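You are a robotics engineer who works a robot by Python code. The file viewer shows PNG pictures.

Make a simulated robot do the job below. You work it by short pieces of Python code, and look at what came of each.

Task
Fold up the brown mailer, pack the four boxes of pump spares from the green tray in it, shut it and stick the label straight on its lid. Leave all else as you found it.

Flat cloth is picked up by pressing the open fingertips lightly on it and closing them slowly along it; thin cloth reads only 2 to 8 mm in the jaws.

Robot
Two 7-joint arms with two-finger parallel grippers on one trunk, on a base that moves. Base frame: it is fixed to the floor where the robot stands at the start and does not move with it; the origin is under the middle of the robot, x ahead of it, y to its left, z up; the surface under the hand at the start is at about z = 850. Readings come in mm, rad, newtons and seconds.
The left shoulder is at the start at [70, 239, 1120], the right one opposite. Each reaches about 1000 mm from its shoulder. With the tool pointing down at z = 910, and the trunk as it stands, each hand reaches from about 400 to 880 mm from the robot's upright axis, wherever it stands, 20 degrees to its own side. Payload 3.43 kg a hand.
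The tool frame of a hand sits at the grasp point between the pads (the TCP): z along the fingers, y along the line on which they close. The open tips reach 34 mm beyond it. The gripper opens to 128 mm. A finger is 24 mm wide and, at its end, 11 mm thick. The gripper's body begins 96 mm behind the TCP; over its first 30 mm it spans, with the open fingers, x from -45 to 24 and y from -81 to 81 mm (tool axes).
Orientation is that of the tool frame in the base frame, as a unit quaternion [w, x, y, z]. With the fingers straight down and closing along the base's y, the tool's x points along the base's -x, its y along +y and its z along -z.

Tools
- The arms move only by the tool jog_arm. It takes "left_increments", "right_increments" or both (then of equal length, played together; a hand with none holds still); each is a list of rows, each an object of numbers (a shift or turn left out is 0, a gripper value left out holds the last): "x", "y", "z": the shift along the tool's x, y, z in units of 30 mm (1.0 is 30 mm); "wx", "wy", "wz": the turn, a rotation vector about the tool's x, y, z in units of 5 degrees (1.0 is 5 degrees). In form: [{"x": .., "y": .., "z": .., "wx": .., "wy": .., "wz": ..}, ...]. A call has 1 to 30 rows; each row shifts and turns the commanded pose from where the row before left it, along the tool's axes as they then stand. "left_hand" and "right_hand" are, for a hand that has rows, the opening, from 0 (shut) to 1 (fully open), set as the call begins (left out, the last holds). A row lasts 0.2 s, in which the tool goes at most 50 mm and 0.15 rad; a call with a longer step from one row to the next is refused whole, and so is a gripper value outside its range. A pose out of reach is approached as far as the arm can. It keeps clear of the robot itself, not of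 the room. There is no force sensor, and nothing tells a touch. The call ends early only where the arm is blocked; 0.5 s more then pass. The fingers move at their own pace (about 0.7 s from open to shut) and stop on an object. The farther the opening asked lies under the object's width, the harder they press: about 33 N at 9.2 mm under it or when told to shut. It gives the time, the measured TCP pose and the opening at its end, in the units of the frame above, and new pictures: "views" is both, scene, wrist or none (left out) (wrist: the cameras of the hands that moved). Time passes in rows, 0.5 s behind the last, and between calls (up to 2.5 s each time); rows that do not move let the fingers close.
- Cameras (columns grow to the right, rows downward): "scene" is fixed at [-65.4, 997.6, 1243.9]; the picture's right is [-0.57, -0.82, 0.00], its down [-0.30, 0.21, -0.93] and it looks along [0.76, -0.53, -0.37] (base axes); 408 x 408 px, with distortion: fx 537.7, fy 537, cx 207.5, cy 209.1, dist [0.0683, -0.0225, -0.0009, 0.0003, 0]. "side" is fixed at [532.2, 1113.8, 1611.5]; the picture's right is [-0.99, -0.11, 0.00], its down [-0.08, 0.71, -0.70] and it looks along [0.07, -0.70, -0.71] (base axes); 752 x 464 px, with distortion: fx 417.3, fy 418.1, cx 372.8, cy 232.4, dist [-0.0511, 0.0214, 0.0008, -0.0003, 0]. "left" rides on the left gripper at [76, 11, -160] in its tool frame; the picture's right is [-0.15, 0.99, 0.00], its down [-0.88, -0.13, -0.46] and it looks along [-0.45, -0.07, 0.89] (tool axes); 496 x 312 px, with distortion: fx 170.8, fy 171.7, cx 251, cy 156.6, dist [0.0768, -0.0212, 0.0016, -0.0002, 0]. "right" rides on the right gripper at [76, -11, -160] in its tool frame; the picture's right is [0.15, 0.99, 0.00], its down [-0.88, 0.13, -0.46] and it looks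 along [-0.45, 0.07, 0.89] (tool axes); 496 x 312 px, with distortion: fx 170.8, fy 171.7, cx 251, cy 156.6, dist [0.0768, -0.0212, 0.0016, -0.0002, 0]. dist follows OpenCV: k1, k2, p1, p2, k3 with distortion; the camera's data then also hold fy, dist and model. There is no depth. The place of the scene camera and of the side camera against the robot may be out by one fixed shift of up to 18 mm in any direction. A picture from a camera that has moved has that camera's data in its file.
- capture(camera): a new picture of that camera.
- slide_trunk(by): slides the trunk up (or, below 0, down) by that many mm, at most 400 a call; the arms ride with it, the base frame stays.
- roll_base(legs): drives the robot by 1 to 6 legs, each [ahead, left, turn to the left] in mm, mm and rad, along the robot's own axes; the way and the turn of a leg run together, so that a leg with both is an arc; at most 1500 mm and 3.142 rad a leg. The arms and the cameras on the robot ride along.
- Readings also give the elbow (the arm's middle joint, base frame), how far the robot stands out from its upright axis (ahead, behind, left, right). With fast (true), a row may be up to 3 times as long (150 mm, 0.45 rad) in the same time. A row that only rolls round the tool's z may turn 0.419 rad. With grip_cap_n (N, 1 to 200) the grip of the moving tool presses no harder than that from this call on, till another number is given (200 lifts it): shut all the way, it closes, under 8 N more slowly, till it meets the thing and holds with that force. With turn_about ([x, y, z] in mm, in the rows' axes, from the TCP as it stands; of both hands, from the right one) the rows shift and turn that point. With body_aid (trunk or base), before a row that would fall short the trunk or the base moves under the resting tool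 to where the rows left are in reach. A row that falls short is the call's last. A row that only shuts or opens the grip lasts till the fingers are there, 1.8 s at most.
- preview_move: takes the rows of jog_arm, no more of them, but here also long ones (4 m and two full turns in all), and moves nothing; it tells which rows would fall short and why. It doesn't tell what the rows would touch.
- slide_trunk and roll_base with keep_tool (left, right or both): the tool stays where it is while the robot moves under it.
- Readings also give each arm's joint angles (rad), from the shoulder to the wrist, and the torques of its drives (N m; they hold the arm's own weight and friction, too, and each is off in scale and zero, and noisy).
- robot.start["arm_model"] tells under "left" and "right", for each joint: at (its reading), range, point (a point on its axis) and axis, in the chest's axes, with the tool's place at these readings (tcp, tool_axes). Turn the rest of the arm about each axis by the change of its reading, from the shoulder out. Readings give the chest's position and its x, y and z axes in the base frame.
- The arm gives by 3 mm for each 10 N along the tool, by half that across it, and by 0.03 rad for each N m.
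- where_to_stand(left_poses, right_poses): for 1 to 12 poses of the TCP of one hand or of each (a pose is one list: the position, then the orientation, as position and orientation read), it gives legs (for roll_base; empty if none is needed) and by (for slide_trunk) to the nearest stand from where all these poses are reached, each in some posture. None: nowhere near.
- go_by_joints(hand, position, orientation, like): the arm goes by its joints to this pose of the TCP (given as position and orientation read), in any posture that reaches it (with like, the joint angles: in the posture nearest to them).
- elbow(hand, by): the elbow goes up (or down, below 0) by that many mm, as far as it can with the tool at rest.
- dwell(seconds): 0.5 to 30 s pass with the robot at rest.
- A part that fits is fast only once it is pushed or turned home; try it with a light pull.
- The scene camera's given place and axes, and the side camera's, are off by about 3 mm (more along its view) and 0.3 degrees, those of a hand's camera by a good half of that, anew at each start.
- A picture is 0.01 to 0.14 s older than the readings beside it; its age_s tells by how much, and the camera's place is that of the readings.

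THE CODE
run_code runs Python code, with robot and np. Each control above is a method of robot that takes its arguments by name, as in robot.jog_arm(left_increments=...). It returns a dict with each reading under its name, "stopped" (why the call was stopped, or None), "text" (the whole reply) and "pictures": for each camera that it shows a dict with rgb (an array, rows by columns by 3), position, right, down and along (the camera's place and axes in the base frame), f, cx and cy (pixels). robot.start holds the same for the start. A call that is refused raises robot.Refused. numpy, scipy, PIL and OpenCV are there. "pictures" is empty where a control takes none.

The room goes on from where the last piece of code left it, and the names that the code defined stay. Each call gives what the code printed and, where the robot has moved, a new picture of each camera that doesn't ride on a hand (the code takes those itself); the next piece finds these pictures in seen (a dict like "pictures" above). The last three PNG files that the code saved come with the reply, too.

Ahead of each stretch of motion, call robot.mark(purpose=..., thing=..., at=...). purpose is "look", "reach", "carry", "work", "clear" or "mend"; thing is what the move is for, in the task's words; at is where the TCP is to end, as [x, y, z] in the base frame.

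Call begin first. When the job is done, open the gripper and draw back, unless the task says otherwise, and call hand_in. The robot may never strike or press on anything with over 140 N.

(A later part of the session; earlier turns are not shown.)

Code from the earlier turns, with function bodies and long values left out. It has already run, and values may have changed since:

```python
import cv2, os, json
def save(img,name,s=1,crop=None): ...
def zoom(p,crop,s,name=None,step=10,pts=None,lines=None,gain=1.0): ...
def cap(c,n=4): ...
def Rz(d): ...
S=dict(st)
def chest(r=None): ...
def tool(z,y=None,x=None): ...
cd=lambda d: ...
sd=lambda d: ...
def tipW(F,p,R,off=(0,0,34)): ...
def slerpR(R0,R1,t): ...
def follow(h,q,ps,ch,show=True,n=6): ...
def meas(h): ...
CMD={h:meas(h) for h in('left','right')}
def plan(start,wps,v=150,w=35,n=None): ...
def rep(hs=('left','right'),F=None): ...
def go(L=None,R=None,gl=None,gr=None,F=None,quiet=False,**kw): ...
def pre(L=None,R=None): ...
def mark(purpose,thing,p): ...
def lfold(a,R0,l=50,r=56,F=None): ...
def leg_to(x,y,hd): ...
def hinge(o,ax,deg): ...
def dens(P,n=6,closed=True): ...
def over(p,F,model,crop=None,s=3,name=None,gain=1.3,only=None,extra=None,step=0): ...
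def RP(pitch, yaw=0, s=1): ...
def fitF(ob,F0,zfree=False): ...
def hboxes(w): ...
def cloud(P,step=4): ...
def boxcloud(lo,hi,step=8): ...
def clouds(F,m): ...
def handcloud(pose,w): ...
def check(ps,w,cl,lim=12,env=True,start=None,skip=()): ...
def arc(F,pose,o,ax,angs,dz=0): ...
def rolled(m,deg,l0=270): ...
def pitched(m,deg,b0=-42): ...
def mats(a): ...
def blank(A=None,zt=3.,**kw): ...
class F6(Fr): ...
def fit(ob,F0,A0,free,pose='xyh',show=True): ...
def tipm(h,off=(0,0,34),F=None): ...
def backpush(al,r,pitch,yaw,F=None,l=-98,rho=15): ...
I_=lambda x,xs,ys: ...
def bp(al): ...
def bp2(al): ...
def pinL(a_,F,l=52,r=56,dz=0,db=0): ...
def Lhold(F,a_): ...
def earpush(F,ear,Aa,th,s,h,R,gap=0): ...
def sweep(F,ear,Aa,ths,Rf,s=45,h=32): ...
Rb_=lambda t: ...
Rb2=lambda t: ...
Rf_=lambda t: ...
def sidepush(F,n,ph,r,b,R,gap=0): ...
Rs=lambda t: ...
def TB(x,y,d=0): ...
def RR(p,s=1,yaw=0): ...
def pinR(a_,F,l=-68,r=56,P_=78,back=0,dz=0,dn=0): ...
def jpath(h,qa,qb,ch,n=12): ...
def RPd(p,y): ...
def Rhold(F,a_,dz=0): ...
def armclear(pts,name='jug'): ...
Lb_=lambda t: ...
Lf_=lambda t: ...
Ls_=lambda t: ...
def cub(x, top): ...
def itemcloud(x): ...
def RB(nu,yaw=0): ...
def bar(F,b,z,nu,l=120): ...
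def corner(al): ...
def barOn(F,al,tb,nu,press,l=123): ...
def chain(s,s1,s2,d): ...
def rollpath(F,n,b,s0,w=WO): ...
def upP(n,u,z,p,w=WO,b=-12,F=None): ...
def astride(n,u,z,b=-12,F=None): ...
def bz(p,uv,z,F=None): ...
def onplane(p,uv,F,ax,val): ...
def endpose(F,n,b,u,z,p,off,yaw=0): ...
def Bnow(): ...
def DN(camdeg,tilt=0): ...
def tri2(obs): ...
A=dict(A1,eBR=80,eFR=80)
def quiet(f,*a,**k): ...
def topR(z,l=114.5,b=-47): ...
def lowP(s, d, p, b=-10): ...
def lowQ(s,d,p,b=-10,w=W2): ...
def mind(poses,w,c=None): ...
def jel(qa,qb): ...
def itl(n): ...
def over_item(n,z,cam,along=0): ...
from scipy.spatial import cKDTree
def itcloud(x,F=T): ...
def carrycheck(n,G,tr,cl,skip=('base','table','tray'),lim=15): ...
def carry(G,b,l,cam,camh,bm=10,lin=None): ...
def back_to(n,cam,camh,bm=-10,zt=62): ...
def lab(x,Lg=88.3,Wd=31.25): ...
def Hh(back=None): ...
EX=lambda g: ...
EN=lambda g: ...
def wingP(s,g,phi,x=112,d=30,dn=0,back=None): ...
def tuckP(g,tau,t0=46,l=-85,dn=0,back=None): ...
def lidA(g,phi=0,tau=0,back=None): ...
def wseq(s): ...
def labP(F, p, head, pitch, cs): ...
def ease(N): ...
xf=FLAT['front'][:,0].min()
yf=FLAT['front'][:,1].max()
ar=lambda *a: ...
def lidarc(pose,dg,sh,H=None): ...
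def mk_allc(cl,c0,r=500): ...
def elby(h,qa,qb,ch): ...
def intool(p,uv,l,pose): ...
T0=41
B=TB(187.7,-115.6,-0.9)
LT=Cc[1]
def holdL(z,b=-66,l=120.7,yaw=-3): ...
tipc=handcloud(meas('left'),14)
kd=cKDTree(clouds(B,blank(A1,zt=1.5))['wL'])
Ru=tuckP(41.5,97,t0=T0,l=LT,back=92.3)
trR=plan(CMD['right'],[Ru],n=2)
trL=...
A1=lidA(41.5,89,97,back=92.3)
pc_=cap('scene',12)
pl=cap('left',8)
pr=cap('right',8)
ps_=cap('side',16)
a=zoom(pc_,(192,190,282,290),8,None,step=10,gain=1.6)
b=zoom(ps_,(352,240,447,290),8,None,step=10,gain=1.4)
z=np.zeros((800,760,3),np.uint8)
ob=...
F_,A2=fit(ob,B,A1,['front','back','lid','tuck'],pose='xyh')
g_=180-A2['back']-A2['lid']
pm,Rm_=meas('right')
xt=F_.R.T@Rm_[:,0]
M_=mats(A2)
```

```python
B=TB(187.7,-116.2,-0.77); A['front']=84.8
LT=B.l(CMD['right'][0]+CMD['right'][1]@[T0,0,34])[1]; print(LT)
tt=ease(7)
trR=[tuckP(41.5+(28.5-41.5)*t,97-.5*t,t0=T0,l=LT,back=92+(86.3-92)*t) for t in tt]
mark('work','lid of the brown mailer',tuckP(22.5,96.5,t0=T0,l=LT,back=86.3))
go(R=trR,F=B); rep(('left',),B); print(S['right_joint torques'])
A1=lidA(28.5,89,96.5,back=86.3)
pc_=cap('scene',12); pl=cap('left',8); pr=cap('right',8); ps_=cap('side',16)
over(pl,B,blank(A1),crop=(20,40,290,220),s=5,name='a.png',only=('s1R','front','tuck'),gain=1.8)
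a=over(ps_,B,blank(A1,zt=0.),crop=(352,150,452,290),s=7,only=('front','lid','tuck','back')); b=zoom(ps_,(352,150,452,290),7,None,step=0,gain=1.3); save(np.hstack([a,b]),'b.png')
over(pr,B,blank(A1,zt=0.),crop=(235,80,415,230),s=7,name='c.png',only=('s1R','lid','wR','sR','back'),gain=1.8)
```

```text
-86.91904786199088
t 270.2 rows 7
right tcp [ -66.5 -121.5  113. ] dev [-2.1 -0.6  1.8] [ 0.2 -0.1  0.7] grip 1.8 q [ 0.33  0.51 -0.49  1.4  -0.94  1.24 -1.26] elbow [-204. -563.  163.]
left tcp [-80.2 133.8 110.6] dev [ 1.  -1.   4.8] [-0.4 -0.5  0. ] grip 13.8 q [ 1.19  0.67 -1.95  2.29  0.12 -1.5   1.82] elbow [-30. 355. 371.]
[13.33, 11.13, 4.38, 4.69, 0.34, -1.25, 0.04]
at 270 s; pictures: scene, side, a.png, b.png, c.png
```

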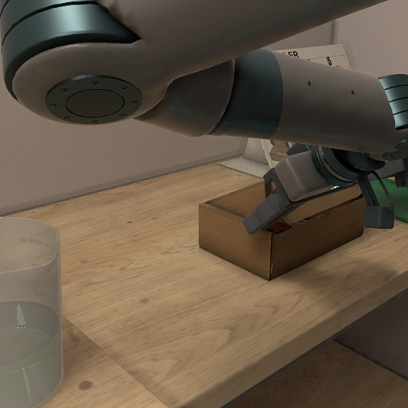

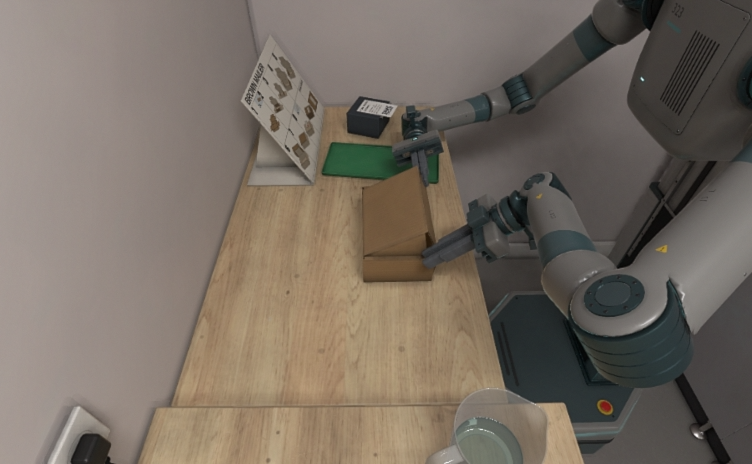

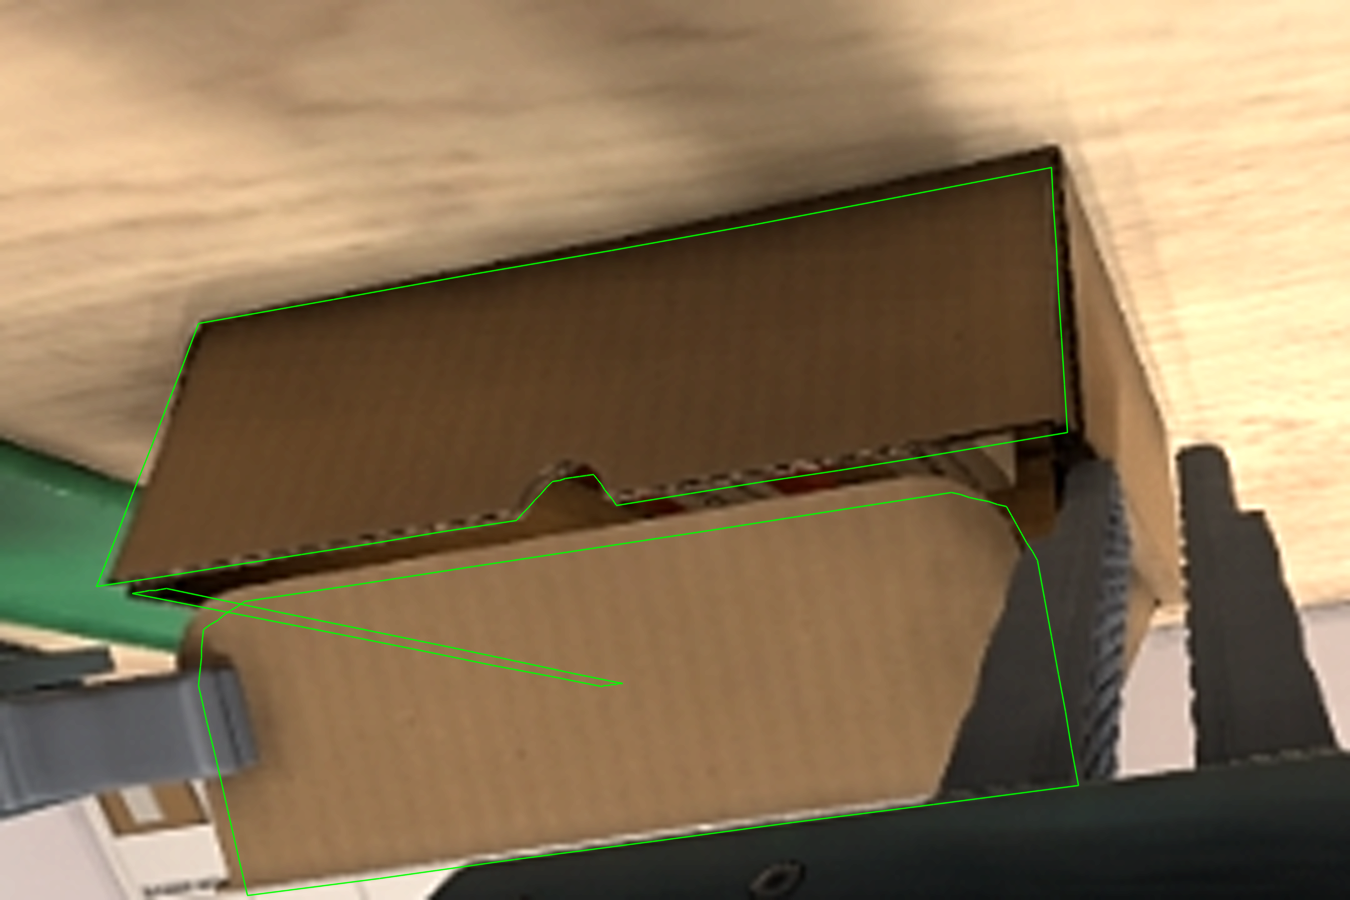

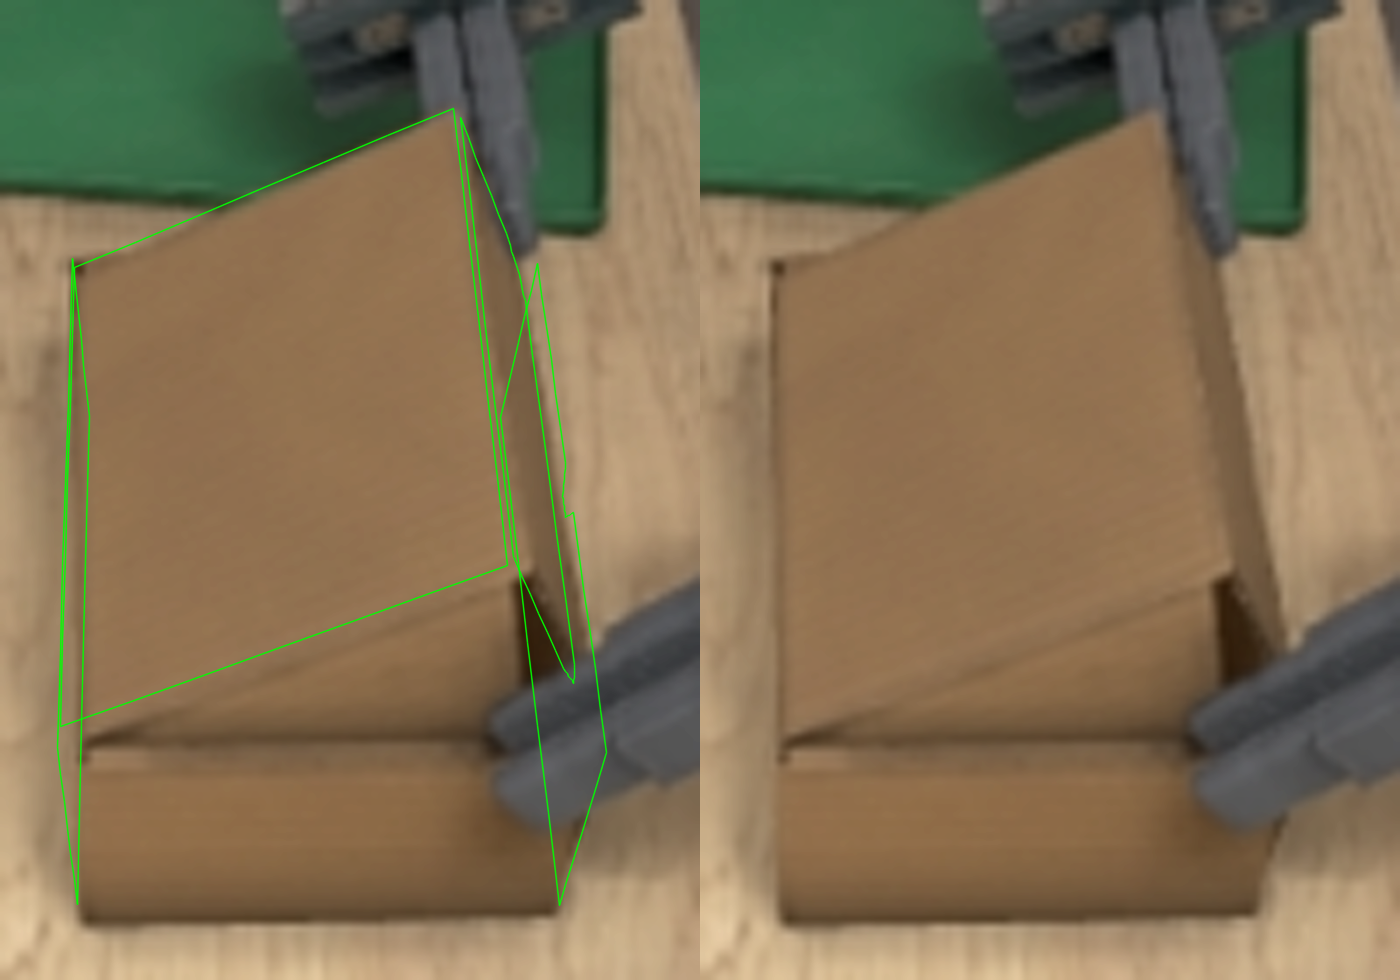

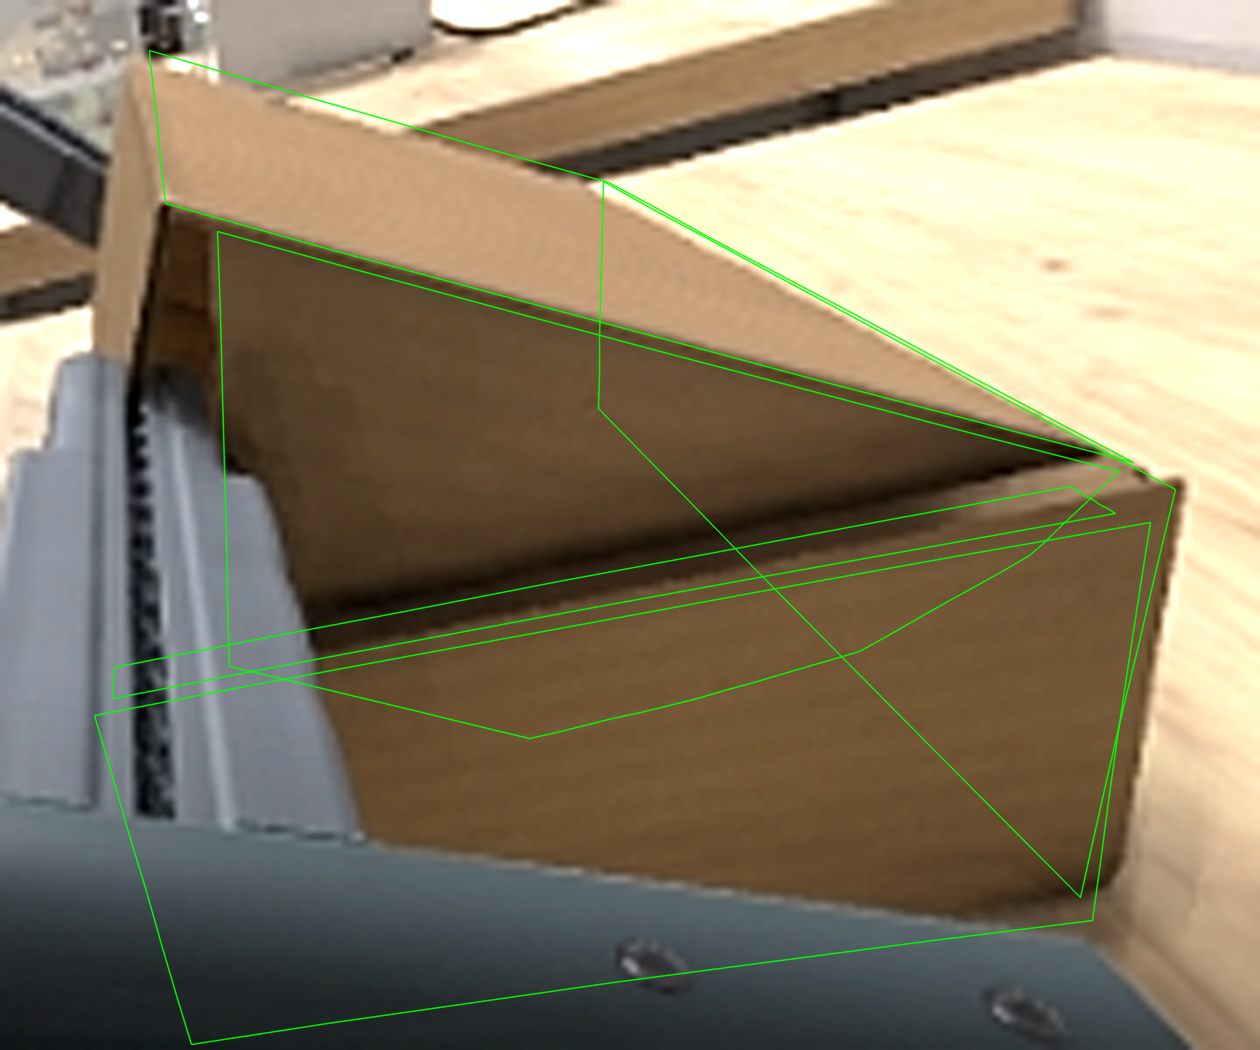

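```python
Bp=TB(193,-116.2,-0.5); A1=lidA(29,89,97,back=92); cl=clouds(Bp,blank(A1,zt=1.5)); cl['R']=handcloud(meas('right'),2)
def hold2(z,b=0,l=126.3,F=None): return tipW(F or B,(b,l,z),DN(90))
R0_=B.R.T@CMD['left'][1]
wp=[(holdL(92,-68,124),dict(v=70,w=40,r=8)),(tipW(B,(-45,160,112),slerpR(R0_,DN(90),.4)),dict(v=120,w=40,r=20)),(hold2(98,0,130,Bp),dict(v=120,w=40))]
trL=plan(CMD['left'],wp); print(len(trL))
out=check(trL[1:],14,cl,lim=14)
o_=follow('left',np.array(S['left_joint angles']),[w_[0] for w_ in wp]+[hold2(74,F=Bp)],chest()); print([armclear(x[3]) for x in o_])
assert max(x[1] for x in o_)<1 and min(v_[0] for v_ in out.values())>3 and pre(L=trL)
mark('mend','top of the left wall of the brown mailer',hold2(78,F=Bp))
go(L=trL,F=Bp); rep(('right',),B); print(S['right_joint torques'])
pc_=cap('scene',12); pl=cap('left',8); pr=cap('right',8); ps_=cap('side',16)
zoom(pc_,(192,150,382,290),6,'a.png',step=10,gain=1.6)
zoom(ps_,(350,155,455,290),8,'b.png',step=10,gain=1.4)
a=zoom(pl,(150,70,350,190),6,None,step=10,gain=1.6); b=zoom(pr,(225,80,425,215),6,None,step=10,gain=1.7); save(np.vstack([a,b]),'c.png')
```

```text
15
close: {'tip-/wL': (8.1, 13), 'fin-/lid': (9.0, 13), 'fin-/wL': (9.0, 13), 'tip-/lid': (8.5, 13), 'tip+/lid': (8.5, 13), 'tip+/wL': (8.3, 13)}
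  left 0.0 0.2 [ 1.13  0.71 -1.83  2.31  0.14 -1.51  1.73] elbow [-46. 364. 358.]
  left 0.0 0.2 [ 1.38  0.84 -1.86  2.2   0.71 -1.08  0.9 ] elbow [-55. 409. 447.]
  left 0.0 0.39 [ 1.52  0.5  -1.89  1.63  1.5  -1.23 -0.44] elbow [ 33. 288. 483.]
  left 0.0 0.69 [ 1.43  0.5  -1.82  1.6   1.43 -1.26 -0.44] elbow [ 31. 286. 451.]
[[np.float64(173.0), np.float64(172.0)], [np.float64(259.0), np.float64(225.0)], [np.float64(288.0), np.float64(278.0)], [np.float64(257.0), np.float64(251.0)]]
preview: every row is in reach
t 273.7 rows 15
left tcp [  1.7 130.1 132.3] dev [1.7 0.1 0.3] [ 0.   0.  -0.2] grip 14.2 q [ 1.7   0.43 -2.17  1.65  1.66 -1.02 -0.42] elbow [ 47. 266. 542.]
right tcp [ -63.9 -120.4  111.9] dev [0.5 0.5 0.7] [0.2 0.3 0.5] grip 1.8 q [ 0.33  0.52 -0.49  1.42 -0.95  1.23 -1.25] elbow [-206. -563.  158.]
[12.65, 12.99, 4.98, 5.87, 0.8, -0.5, -0.03]
at 274 s; pictures: scene, side, a.png, b.png, c.png
```

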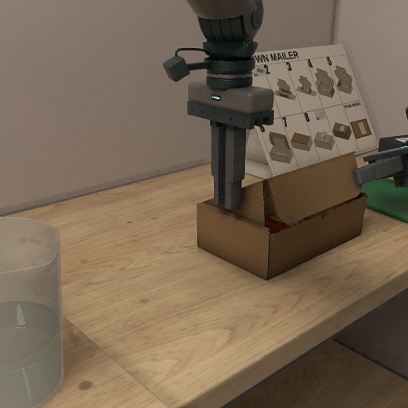

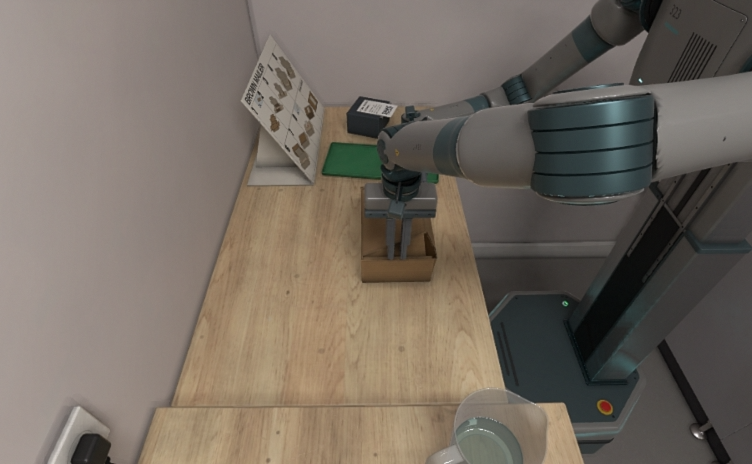

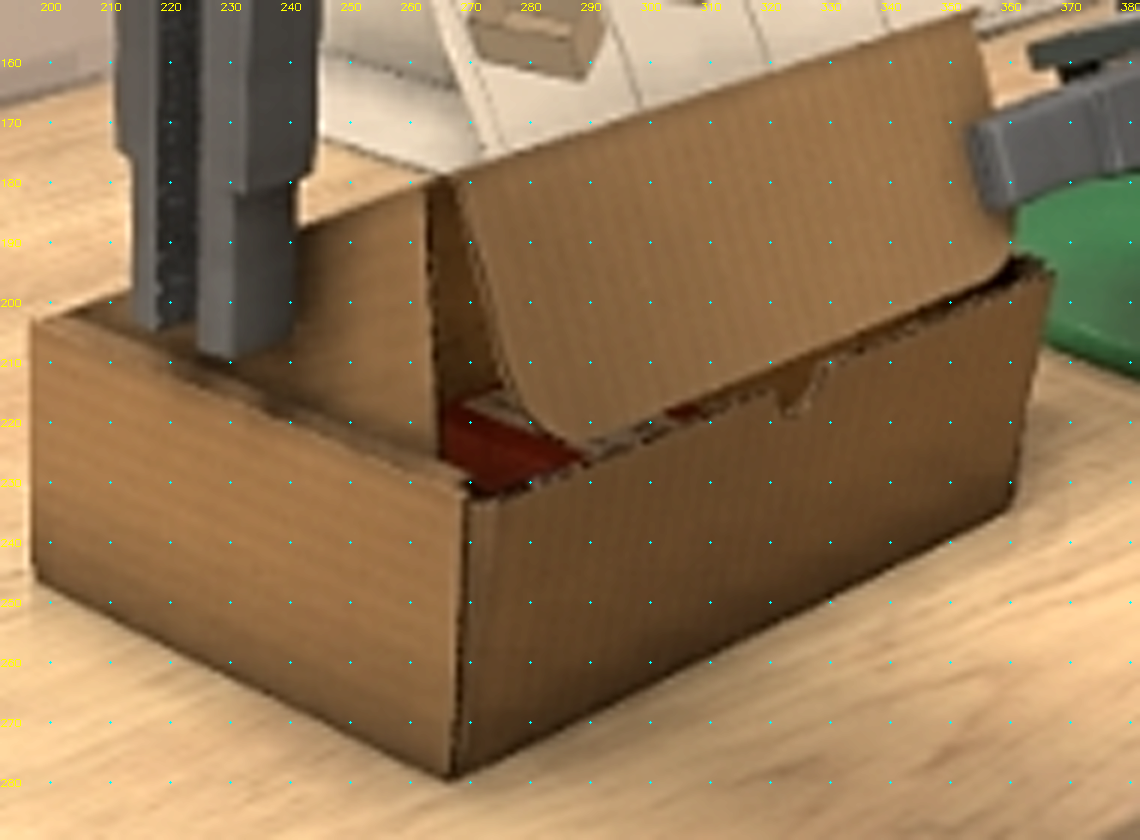

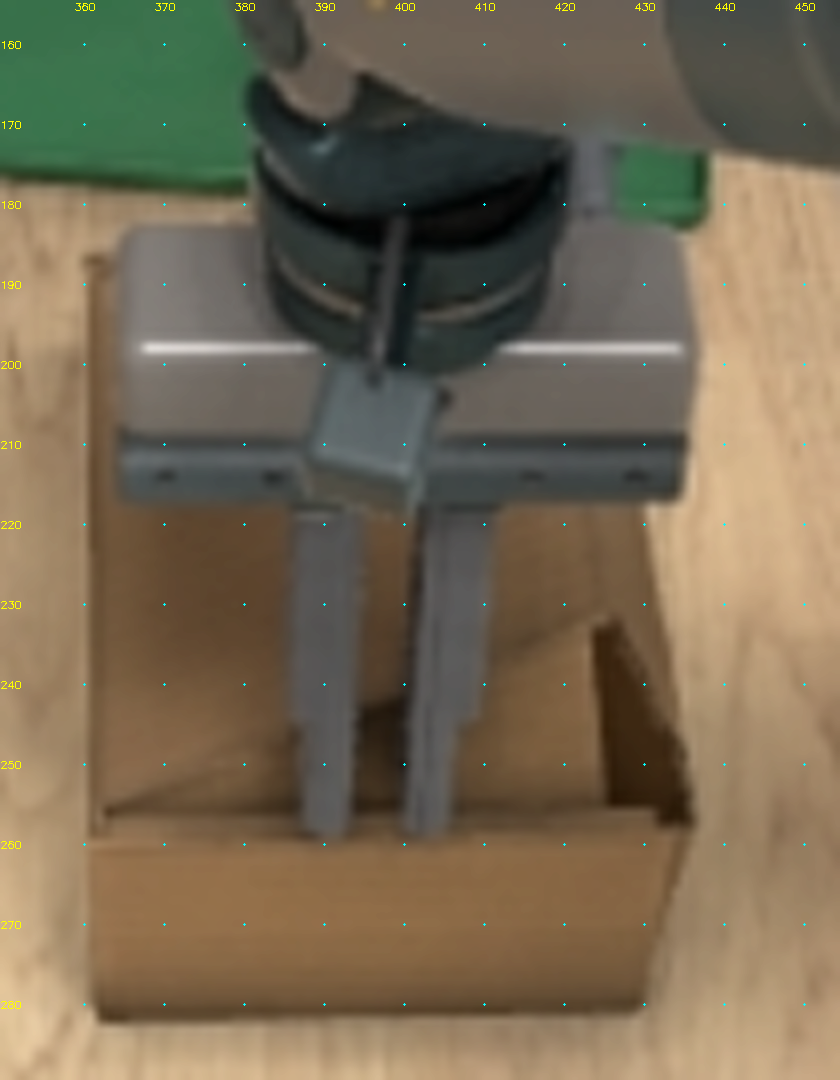

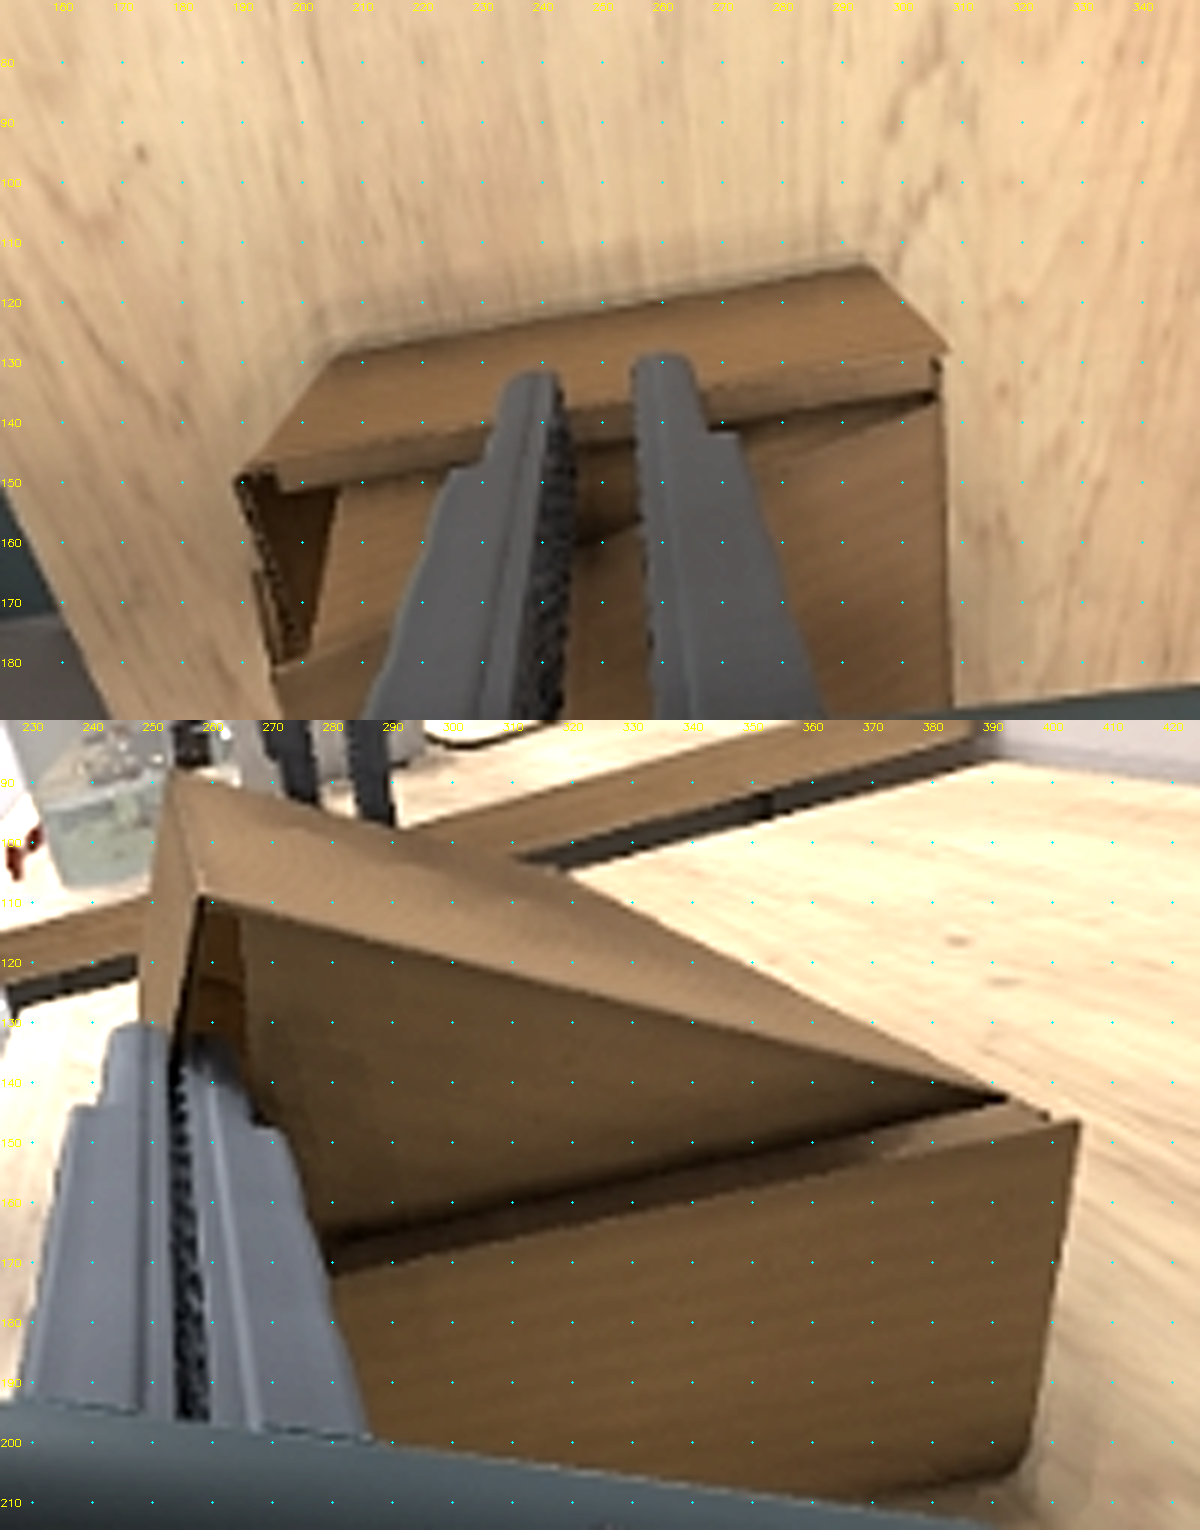

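```python
ob=[(pc_,ar(197.5,245.3),'sL',(76.5,120,0)),(pc_,ar(196.7,202.2),'sL',(76.5,195.5,0)),(pc_,ar(266,279),'sL',(-76.5,120,0)),(pc_,ar(268,231),'sL',(-76.5,195.5,0)),
(pc_,ar(367.3,195.3),'front',(xf,-yf,0)),(pc_,ar(360,234),'front',(-76.5,-yf,0)),(pc_,ar(354.3,151.5),'lid',(302,-109.5,0)),(pc_,ar(266,178.3),'lid',(302,109.5,0)),(pc_,ar(289,224),'tuck',(373,87,0)),(pc_,ar(355,196.8),'tuck',(373,-87,0)),
(ps_,ar(361.7,282),'sL',(76.5,120,0)),(ps_,ar(429.5,281),'sL',(-76.5,120,0)),(ps_,ar(436.3,257.5),'front',(xf,yf,0)),(ps_,ar(426.3,231.8),'lid',(302,109.5,0)),
(pl,ar(294,113.3),'sL',(76.5,120,0)),(pl,ar(307.8,127.7),'sL',(76.5,195.5,0)),(pl,ar(206,128.3),'sL',(-76.5,120,0)),(pl,ar(188.7,149.5),'front',(xf,yf,0)),(pl,ar(194.7,182),'lid',(302,109.5,0)),(pl,ar(306,136),'lid',(153.5,109.5,0)),
(pr,ar(404.7,146.2),'sR',(76.5,-195.5,0)),(pr,ar(395.5,203.5),'sR',(76.5,-120,0)),(pr,ar(257.7,108.3),'lid',(302,-109.5,0)),(pr,ar(253.7,87.5),'lid',(302,109.5,0)),(pr,ar(399.3,144.5),'back',(152,-116.5,0))]
F_,A2=fit(ob,Bp,A1,['front','back','lid','tuck'],pose='xyh'); g_=180-A2['back']-A2['lid']; print('gamma',g_)
def status(F_,A2):
    g_=180-A2['back']-A2['lid']; pm,Rm_=meas('right'); print('crease by grip',F_.l(pm+Rm_@[T0,0,34]).round(1),'by fit',(Hh(A2['back'])+148.5*EX(g_)).round(1))
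    xt=F_.R.T@Rm_[:,0]; print('tuck slope by grip',np.degrees(np.arctan2(xt[2],xt[0])).round(1),'by fit',round(A2['tuck']-g_,1), 'tool z',(F_.R.T@Rm_[:,2]).round(3))
    M_=mats(A2); print('front inner top',(M_['front']@[xf,0,3,1]).round(1),'tuck tip outer',(M_['tuck']@[373,0,0,1]).round(1),'inner',(M_['tuck']@[373,0,3,1]).round(1))
status(F_,A2); print('L tip',tipm('left',F=F_))
```

```text
F6(T [ 193.8 -112.1    0. ], yaw 0.87, pitch 0.00, roll 0.00) {'front': 84.8, 'back': 92.1, 'lid': 60.0, 'tuck': 98.0} res [1.  1.7 0.7 1.9 0.7 2.1 0.5 1.1 1.3 1.3 0.7 0.4 0.7 0.5 0.6 1.  0.5 0.5
 0.7 1.2 1.4 0.9 0.6 1.3 1.4]
gamma 27.945208666503632
crease by grip [-57.2 -89.1 150. ] by fit [-57.4   0.  148. ]
tuck slope by grip 67.7 by fit 70.0 tool z [0.021 1.    0.004]
front inner top [-81.8   0.   76.8   1. ] tuck tip outer [-83.1   0.   81.8   1. ] inner [-80.3   0.   80.8   1. ]
L tip [  4.  125.9  98.3]
at 274 s; pictures: none, as the robot has not moved
```

```python
B=TB(193.8,-112.1,0.87)
trL=[hold2(97,-1.5,125.7)]+plan(hold2(97,-1.5,125.7),[(hold2(83,-1.5,125.5),dict(v=50)),(hold2(73,-1.5,125.5),dict(v=30))])
mark('work','top of the left wall of the brown mailer',hold2(78))
go(L=trL,gl=96/128,F=B); print(tipm('left'))
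Lh=CMD['left']; Rh=CMD['right']
Lt=(Lh[0],Rz(-1.5)@Lh[1]); Rt=(Rh[0]+B.R@[8,0,0],Rh[1])
mark('work','lid of the brown mailer',Rt)
go(L=plan(Lh,[Lt],n=4),R=plan(Rh,[Rt],n=4),F=B); print(S['right_joint torques'],S['left_joint torques'])
pc_=cap('scene',16); pl=cap('left',8); pr=cap('right',8); ps_=cap('side',16)
zoom(pc_,(192,145,382,290),6,'a.png',step=10,gain=1.6)
zoom(ps_,(350,215,455,290),8,'b.png',step=10,gain=1.4)
a=zoom(pl,(150,70,350,190),6,None,step=10,gain=1.6); b=zoom(pr,(225,80,425,215),6,None,step=10,gain=1.7); save(np.vstack([a,b]),'c.png')
```

```text
t 275.2 rows 6
left tcp [  0.7 125.3 114.4] dev [ 2.2 -0.2  7.4] [-0.2  0.  -0.3] grip 95.7 q [ 1.68  0.42 -2.19  1.64  1.65 -0.99 -0.4 ] elbow [ 50. 263. 533.]
[  0.7 125.2  80.4]
t 276.3 rows 4
left tcp [  0.7 124.9 114.2] dev [ 2.2 -0.6  7.2] [-0.4 -0.   1.2] grip 95.7 q [ 1.68  0.42 -2.18  1.63  1.65 -0.99 -0.4 ] elbow [ 47. 265. 532.]
right tcp [ -68.8 -122.6  112.4] dev [-2.8  0.5  1.2] [ 0.3 -0.4  0.8] grip 1.7 q [ 0.35  0.51 -0.49  1.39 -0.94  1.25 -1.26] elbow [-197. -562.  161.]
[13.89, 12.54, 6.46, 2.78, 0.2, -1.78, 0.13] [17.35, -1.02, 3.52, 1.62, 0.36, 0.33, -0.29]
at 276 s; pictures: scene, side, a.png, b.png, c.png
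```

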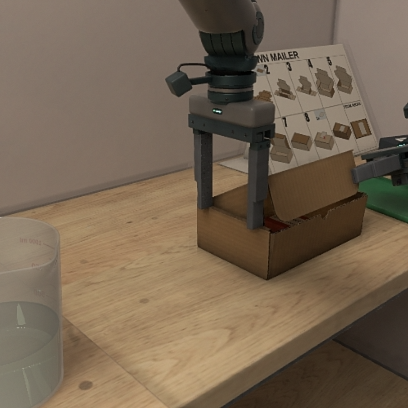

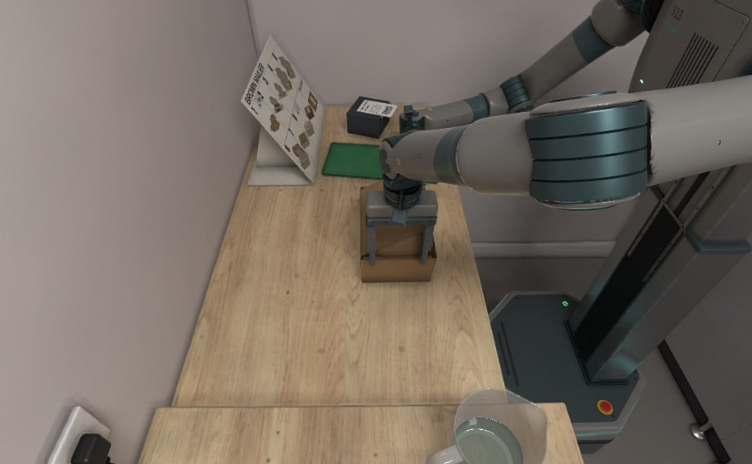

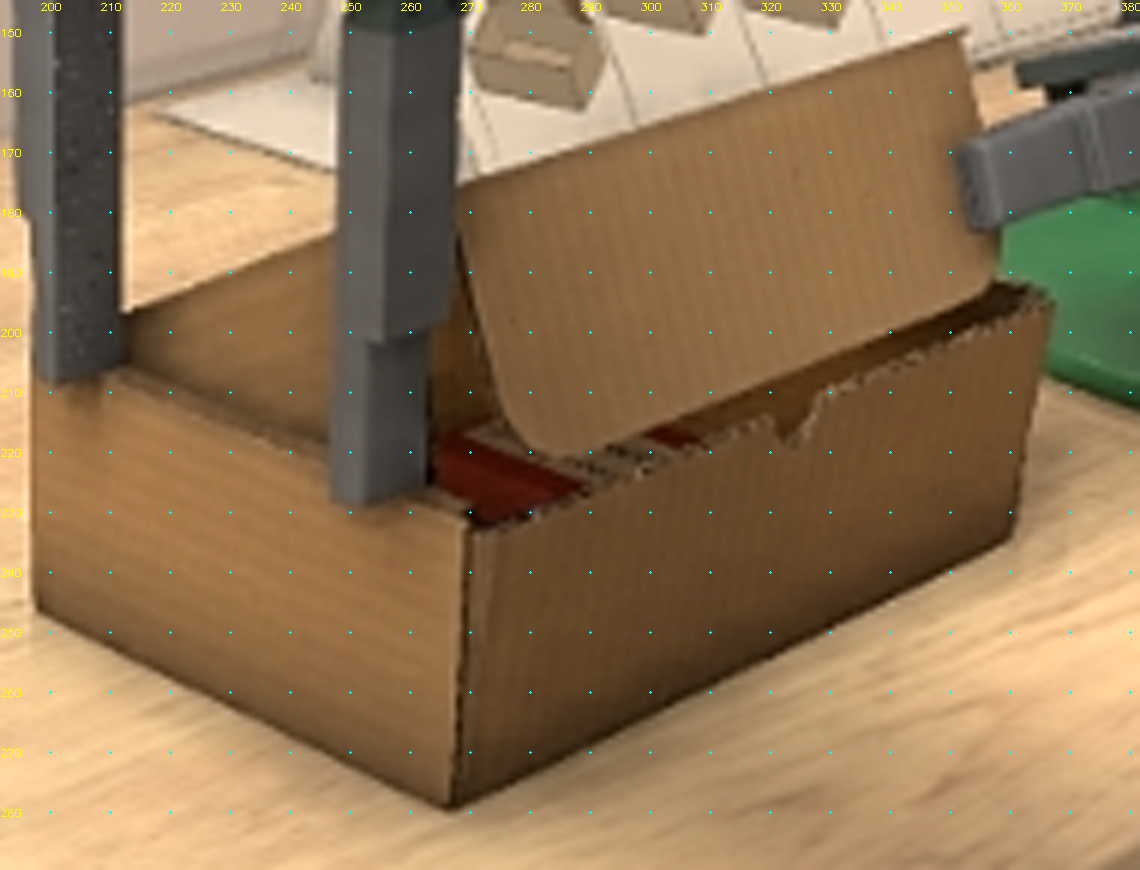

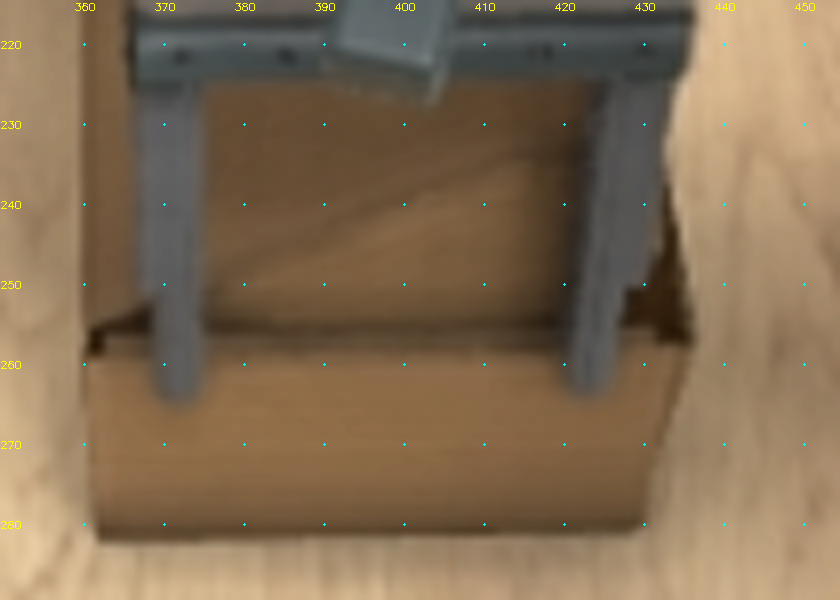

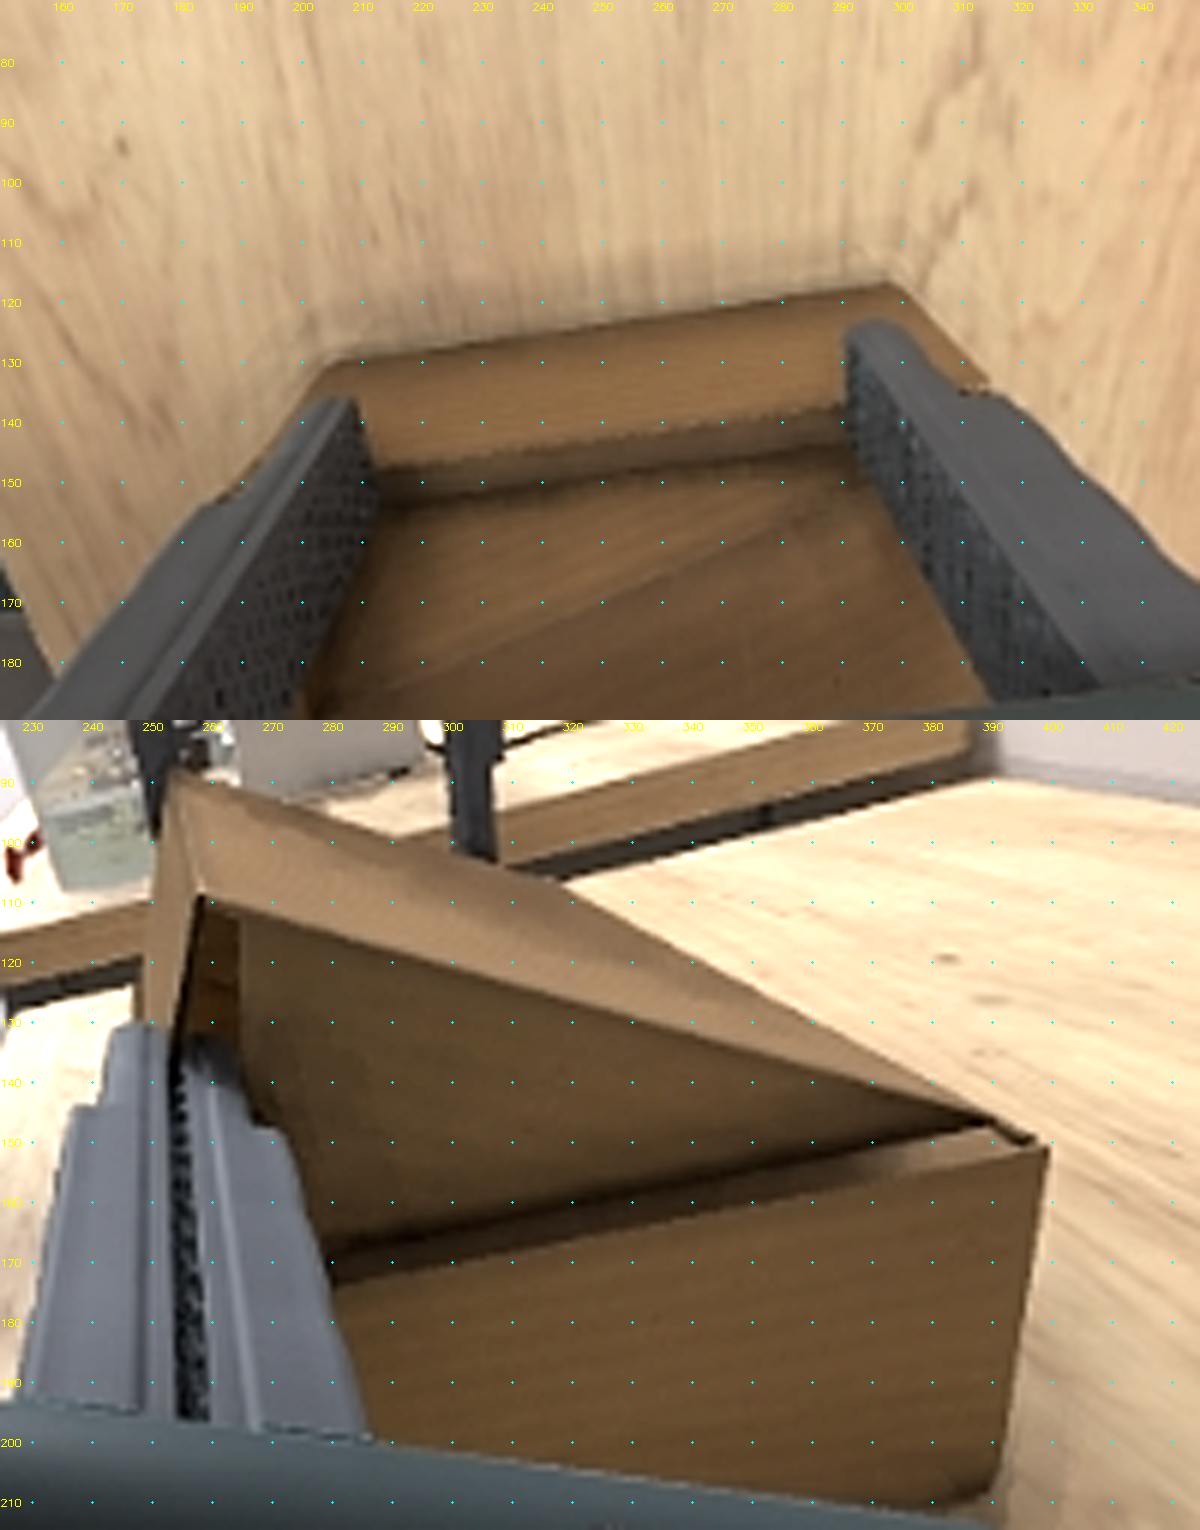

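```python
ob=[(pc_,ar(197.5,245.7),'sL',(76.5,120,0)),(pc_,ar(266,279.2),'sL',(-76.5,120,0)),(pc_,ar(268.3,231),'sL',(-76.5,195.5,0)),
(pc_,ar(367.5,195.2),'front',(xf,-yf,0)),(pc_,ar(360.3,234),'front',(-76.5,-yf,0)),(pc_,ar(352.8,149.3),'lid',(302,-109.5,0)),(pc_,ar(286.5,220.5),'tuck',(373,87,0)),(pc_,ar(353,193.6),'tuck',(373,-87,0)),
(ps_,ar(361.7,282),'sL',(76.5,120,0)),(ps_,ar(429.5,281),'sL',(-76.5,120,0)),(ps_,ar(436.3,257.5),'front',(xf,yf,0)),(ps_,ar(360.3,255.5),'lid',(153.5,109.5,0)),
(pl,ar(298.3,116.3),'sL',(76.5,120,0)),(pl,ar(314.7,134),'sL',(76.5,195.5,0)),(pl,ar(204.5,130),'sL',(-76.5,120,0)),
(pr,ar(399.5,150.5),'sR',(76.5,-195.5,0)),(pr,ar(390.5,207.5),'sR',(76.5,-120,0)),(pr,ar(257.7,108.3),'lid',(302,-109.5,0)),(pr,ar(253.5,87.3),'lid',(302,109.5,0)),(pr,ar(397.3,148.8),'back',(152,-116.5,0))]
F_,A2=fit(ob,B,A2,['front','back','lid','tuck'],pose='xyh'); print('gamma',180-A2['back']-A2['lid']); status(F_,A2)
```

```text
F6(T [ 194.3 -113.     0. ], yaw 0.94, pitch 0.00, roll 0.00) {'front': 84.8, 'back': 89.4, 'lid': 61.7, 'tuck': 98.7} res [0.4 0.4 1.6 0.7 2.2 0.6 1.7 1.3 0.4 0.2 0.6 0.3 1.  0.7 1.7 1.3 0.4 1.
 1.  0.5]
gamma 28.906933715714793
crease by grip [-53.8 -88.  150.7] by fit [-52.7   0.  150.3]
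tuck slope by grip 68.4 by fit 69.8 tool z [0.015 1.    0.005]
front inner top [-81.9   0.   76.8   1. ] tuck tip outer [-78.6   0.   84.2   1. ] inner [-75.8   0.   83.1   1. ]
at 276 s; pictures: none, as the robot has not moved
```

```python
B=TB(194.3,-113,0.94); H0=Hh(89.4); tt=ease(5)
trR=[lidarc(CMD['right'],6.8*t,np.array([2.5*min(1,2.5*t),0,0])) for t in tt]
mark('work','tuck flap of the brown mailer',trR[-1])
go(R=trR,F=B); rep(('left',),B); print(S['right_joint torques'])
pc_=cap('scene',16); pl=cap('left',8); pr=cap('right',8); ps_=cap('side',16)
zoom(pc_,(192,145,382,290),6,'a.png',step=10,gain=1.6)
zoom(ps_,(350,215,455,290),8,'b.png',step=10,gain=1.4)
zoom(pr,(225,80,425,215),6,'c.png',step=10,gain=1.7)
```

```text
t 277.8 rows 5
right tcp [ -69.8 -121.2   96. ] dev [-2.8  0.8  2.1] [ 0.1 -0.3  0.6] grip 1.7 q [ 0.35  0.48 -0.48  1.34 -0.96  1.28 -1.41] elbow [-200. -552.  151.]
left tcp [  0.4 125.8 113.9] dev [ 2.2 -0.6  6.9] [-0.6  0.1  1.3] grip 95.7 q [ 1.68  0.42 -2.18  1.63  1.65 -0.99 -0.4 ] elbow [ 45. 263. 530.]
[13.41, 11.59, 6.08, 3.72, 0.64, -1.82, 0.09]
at 278 s; pictures: scene, side, a.png, b.png, c.png
```

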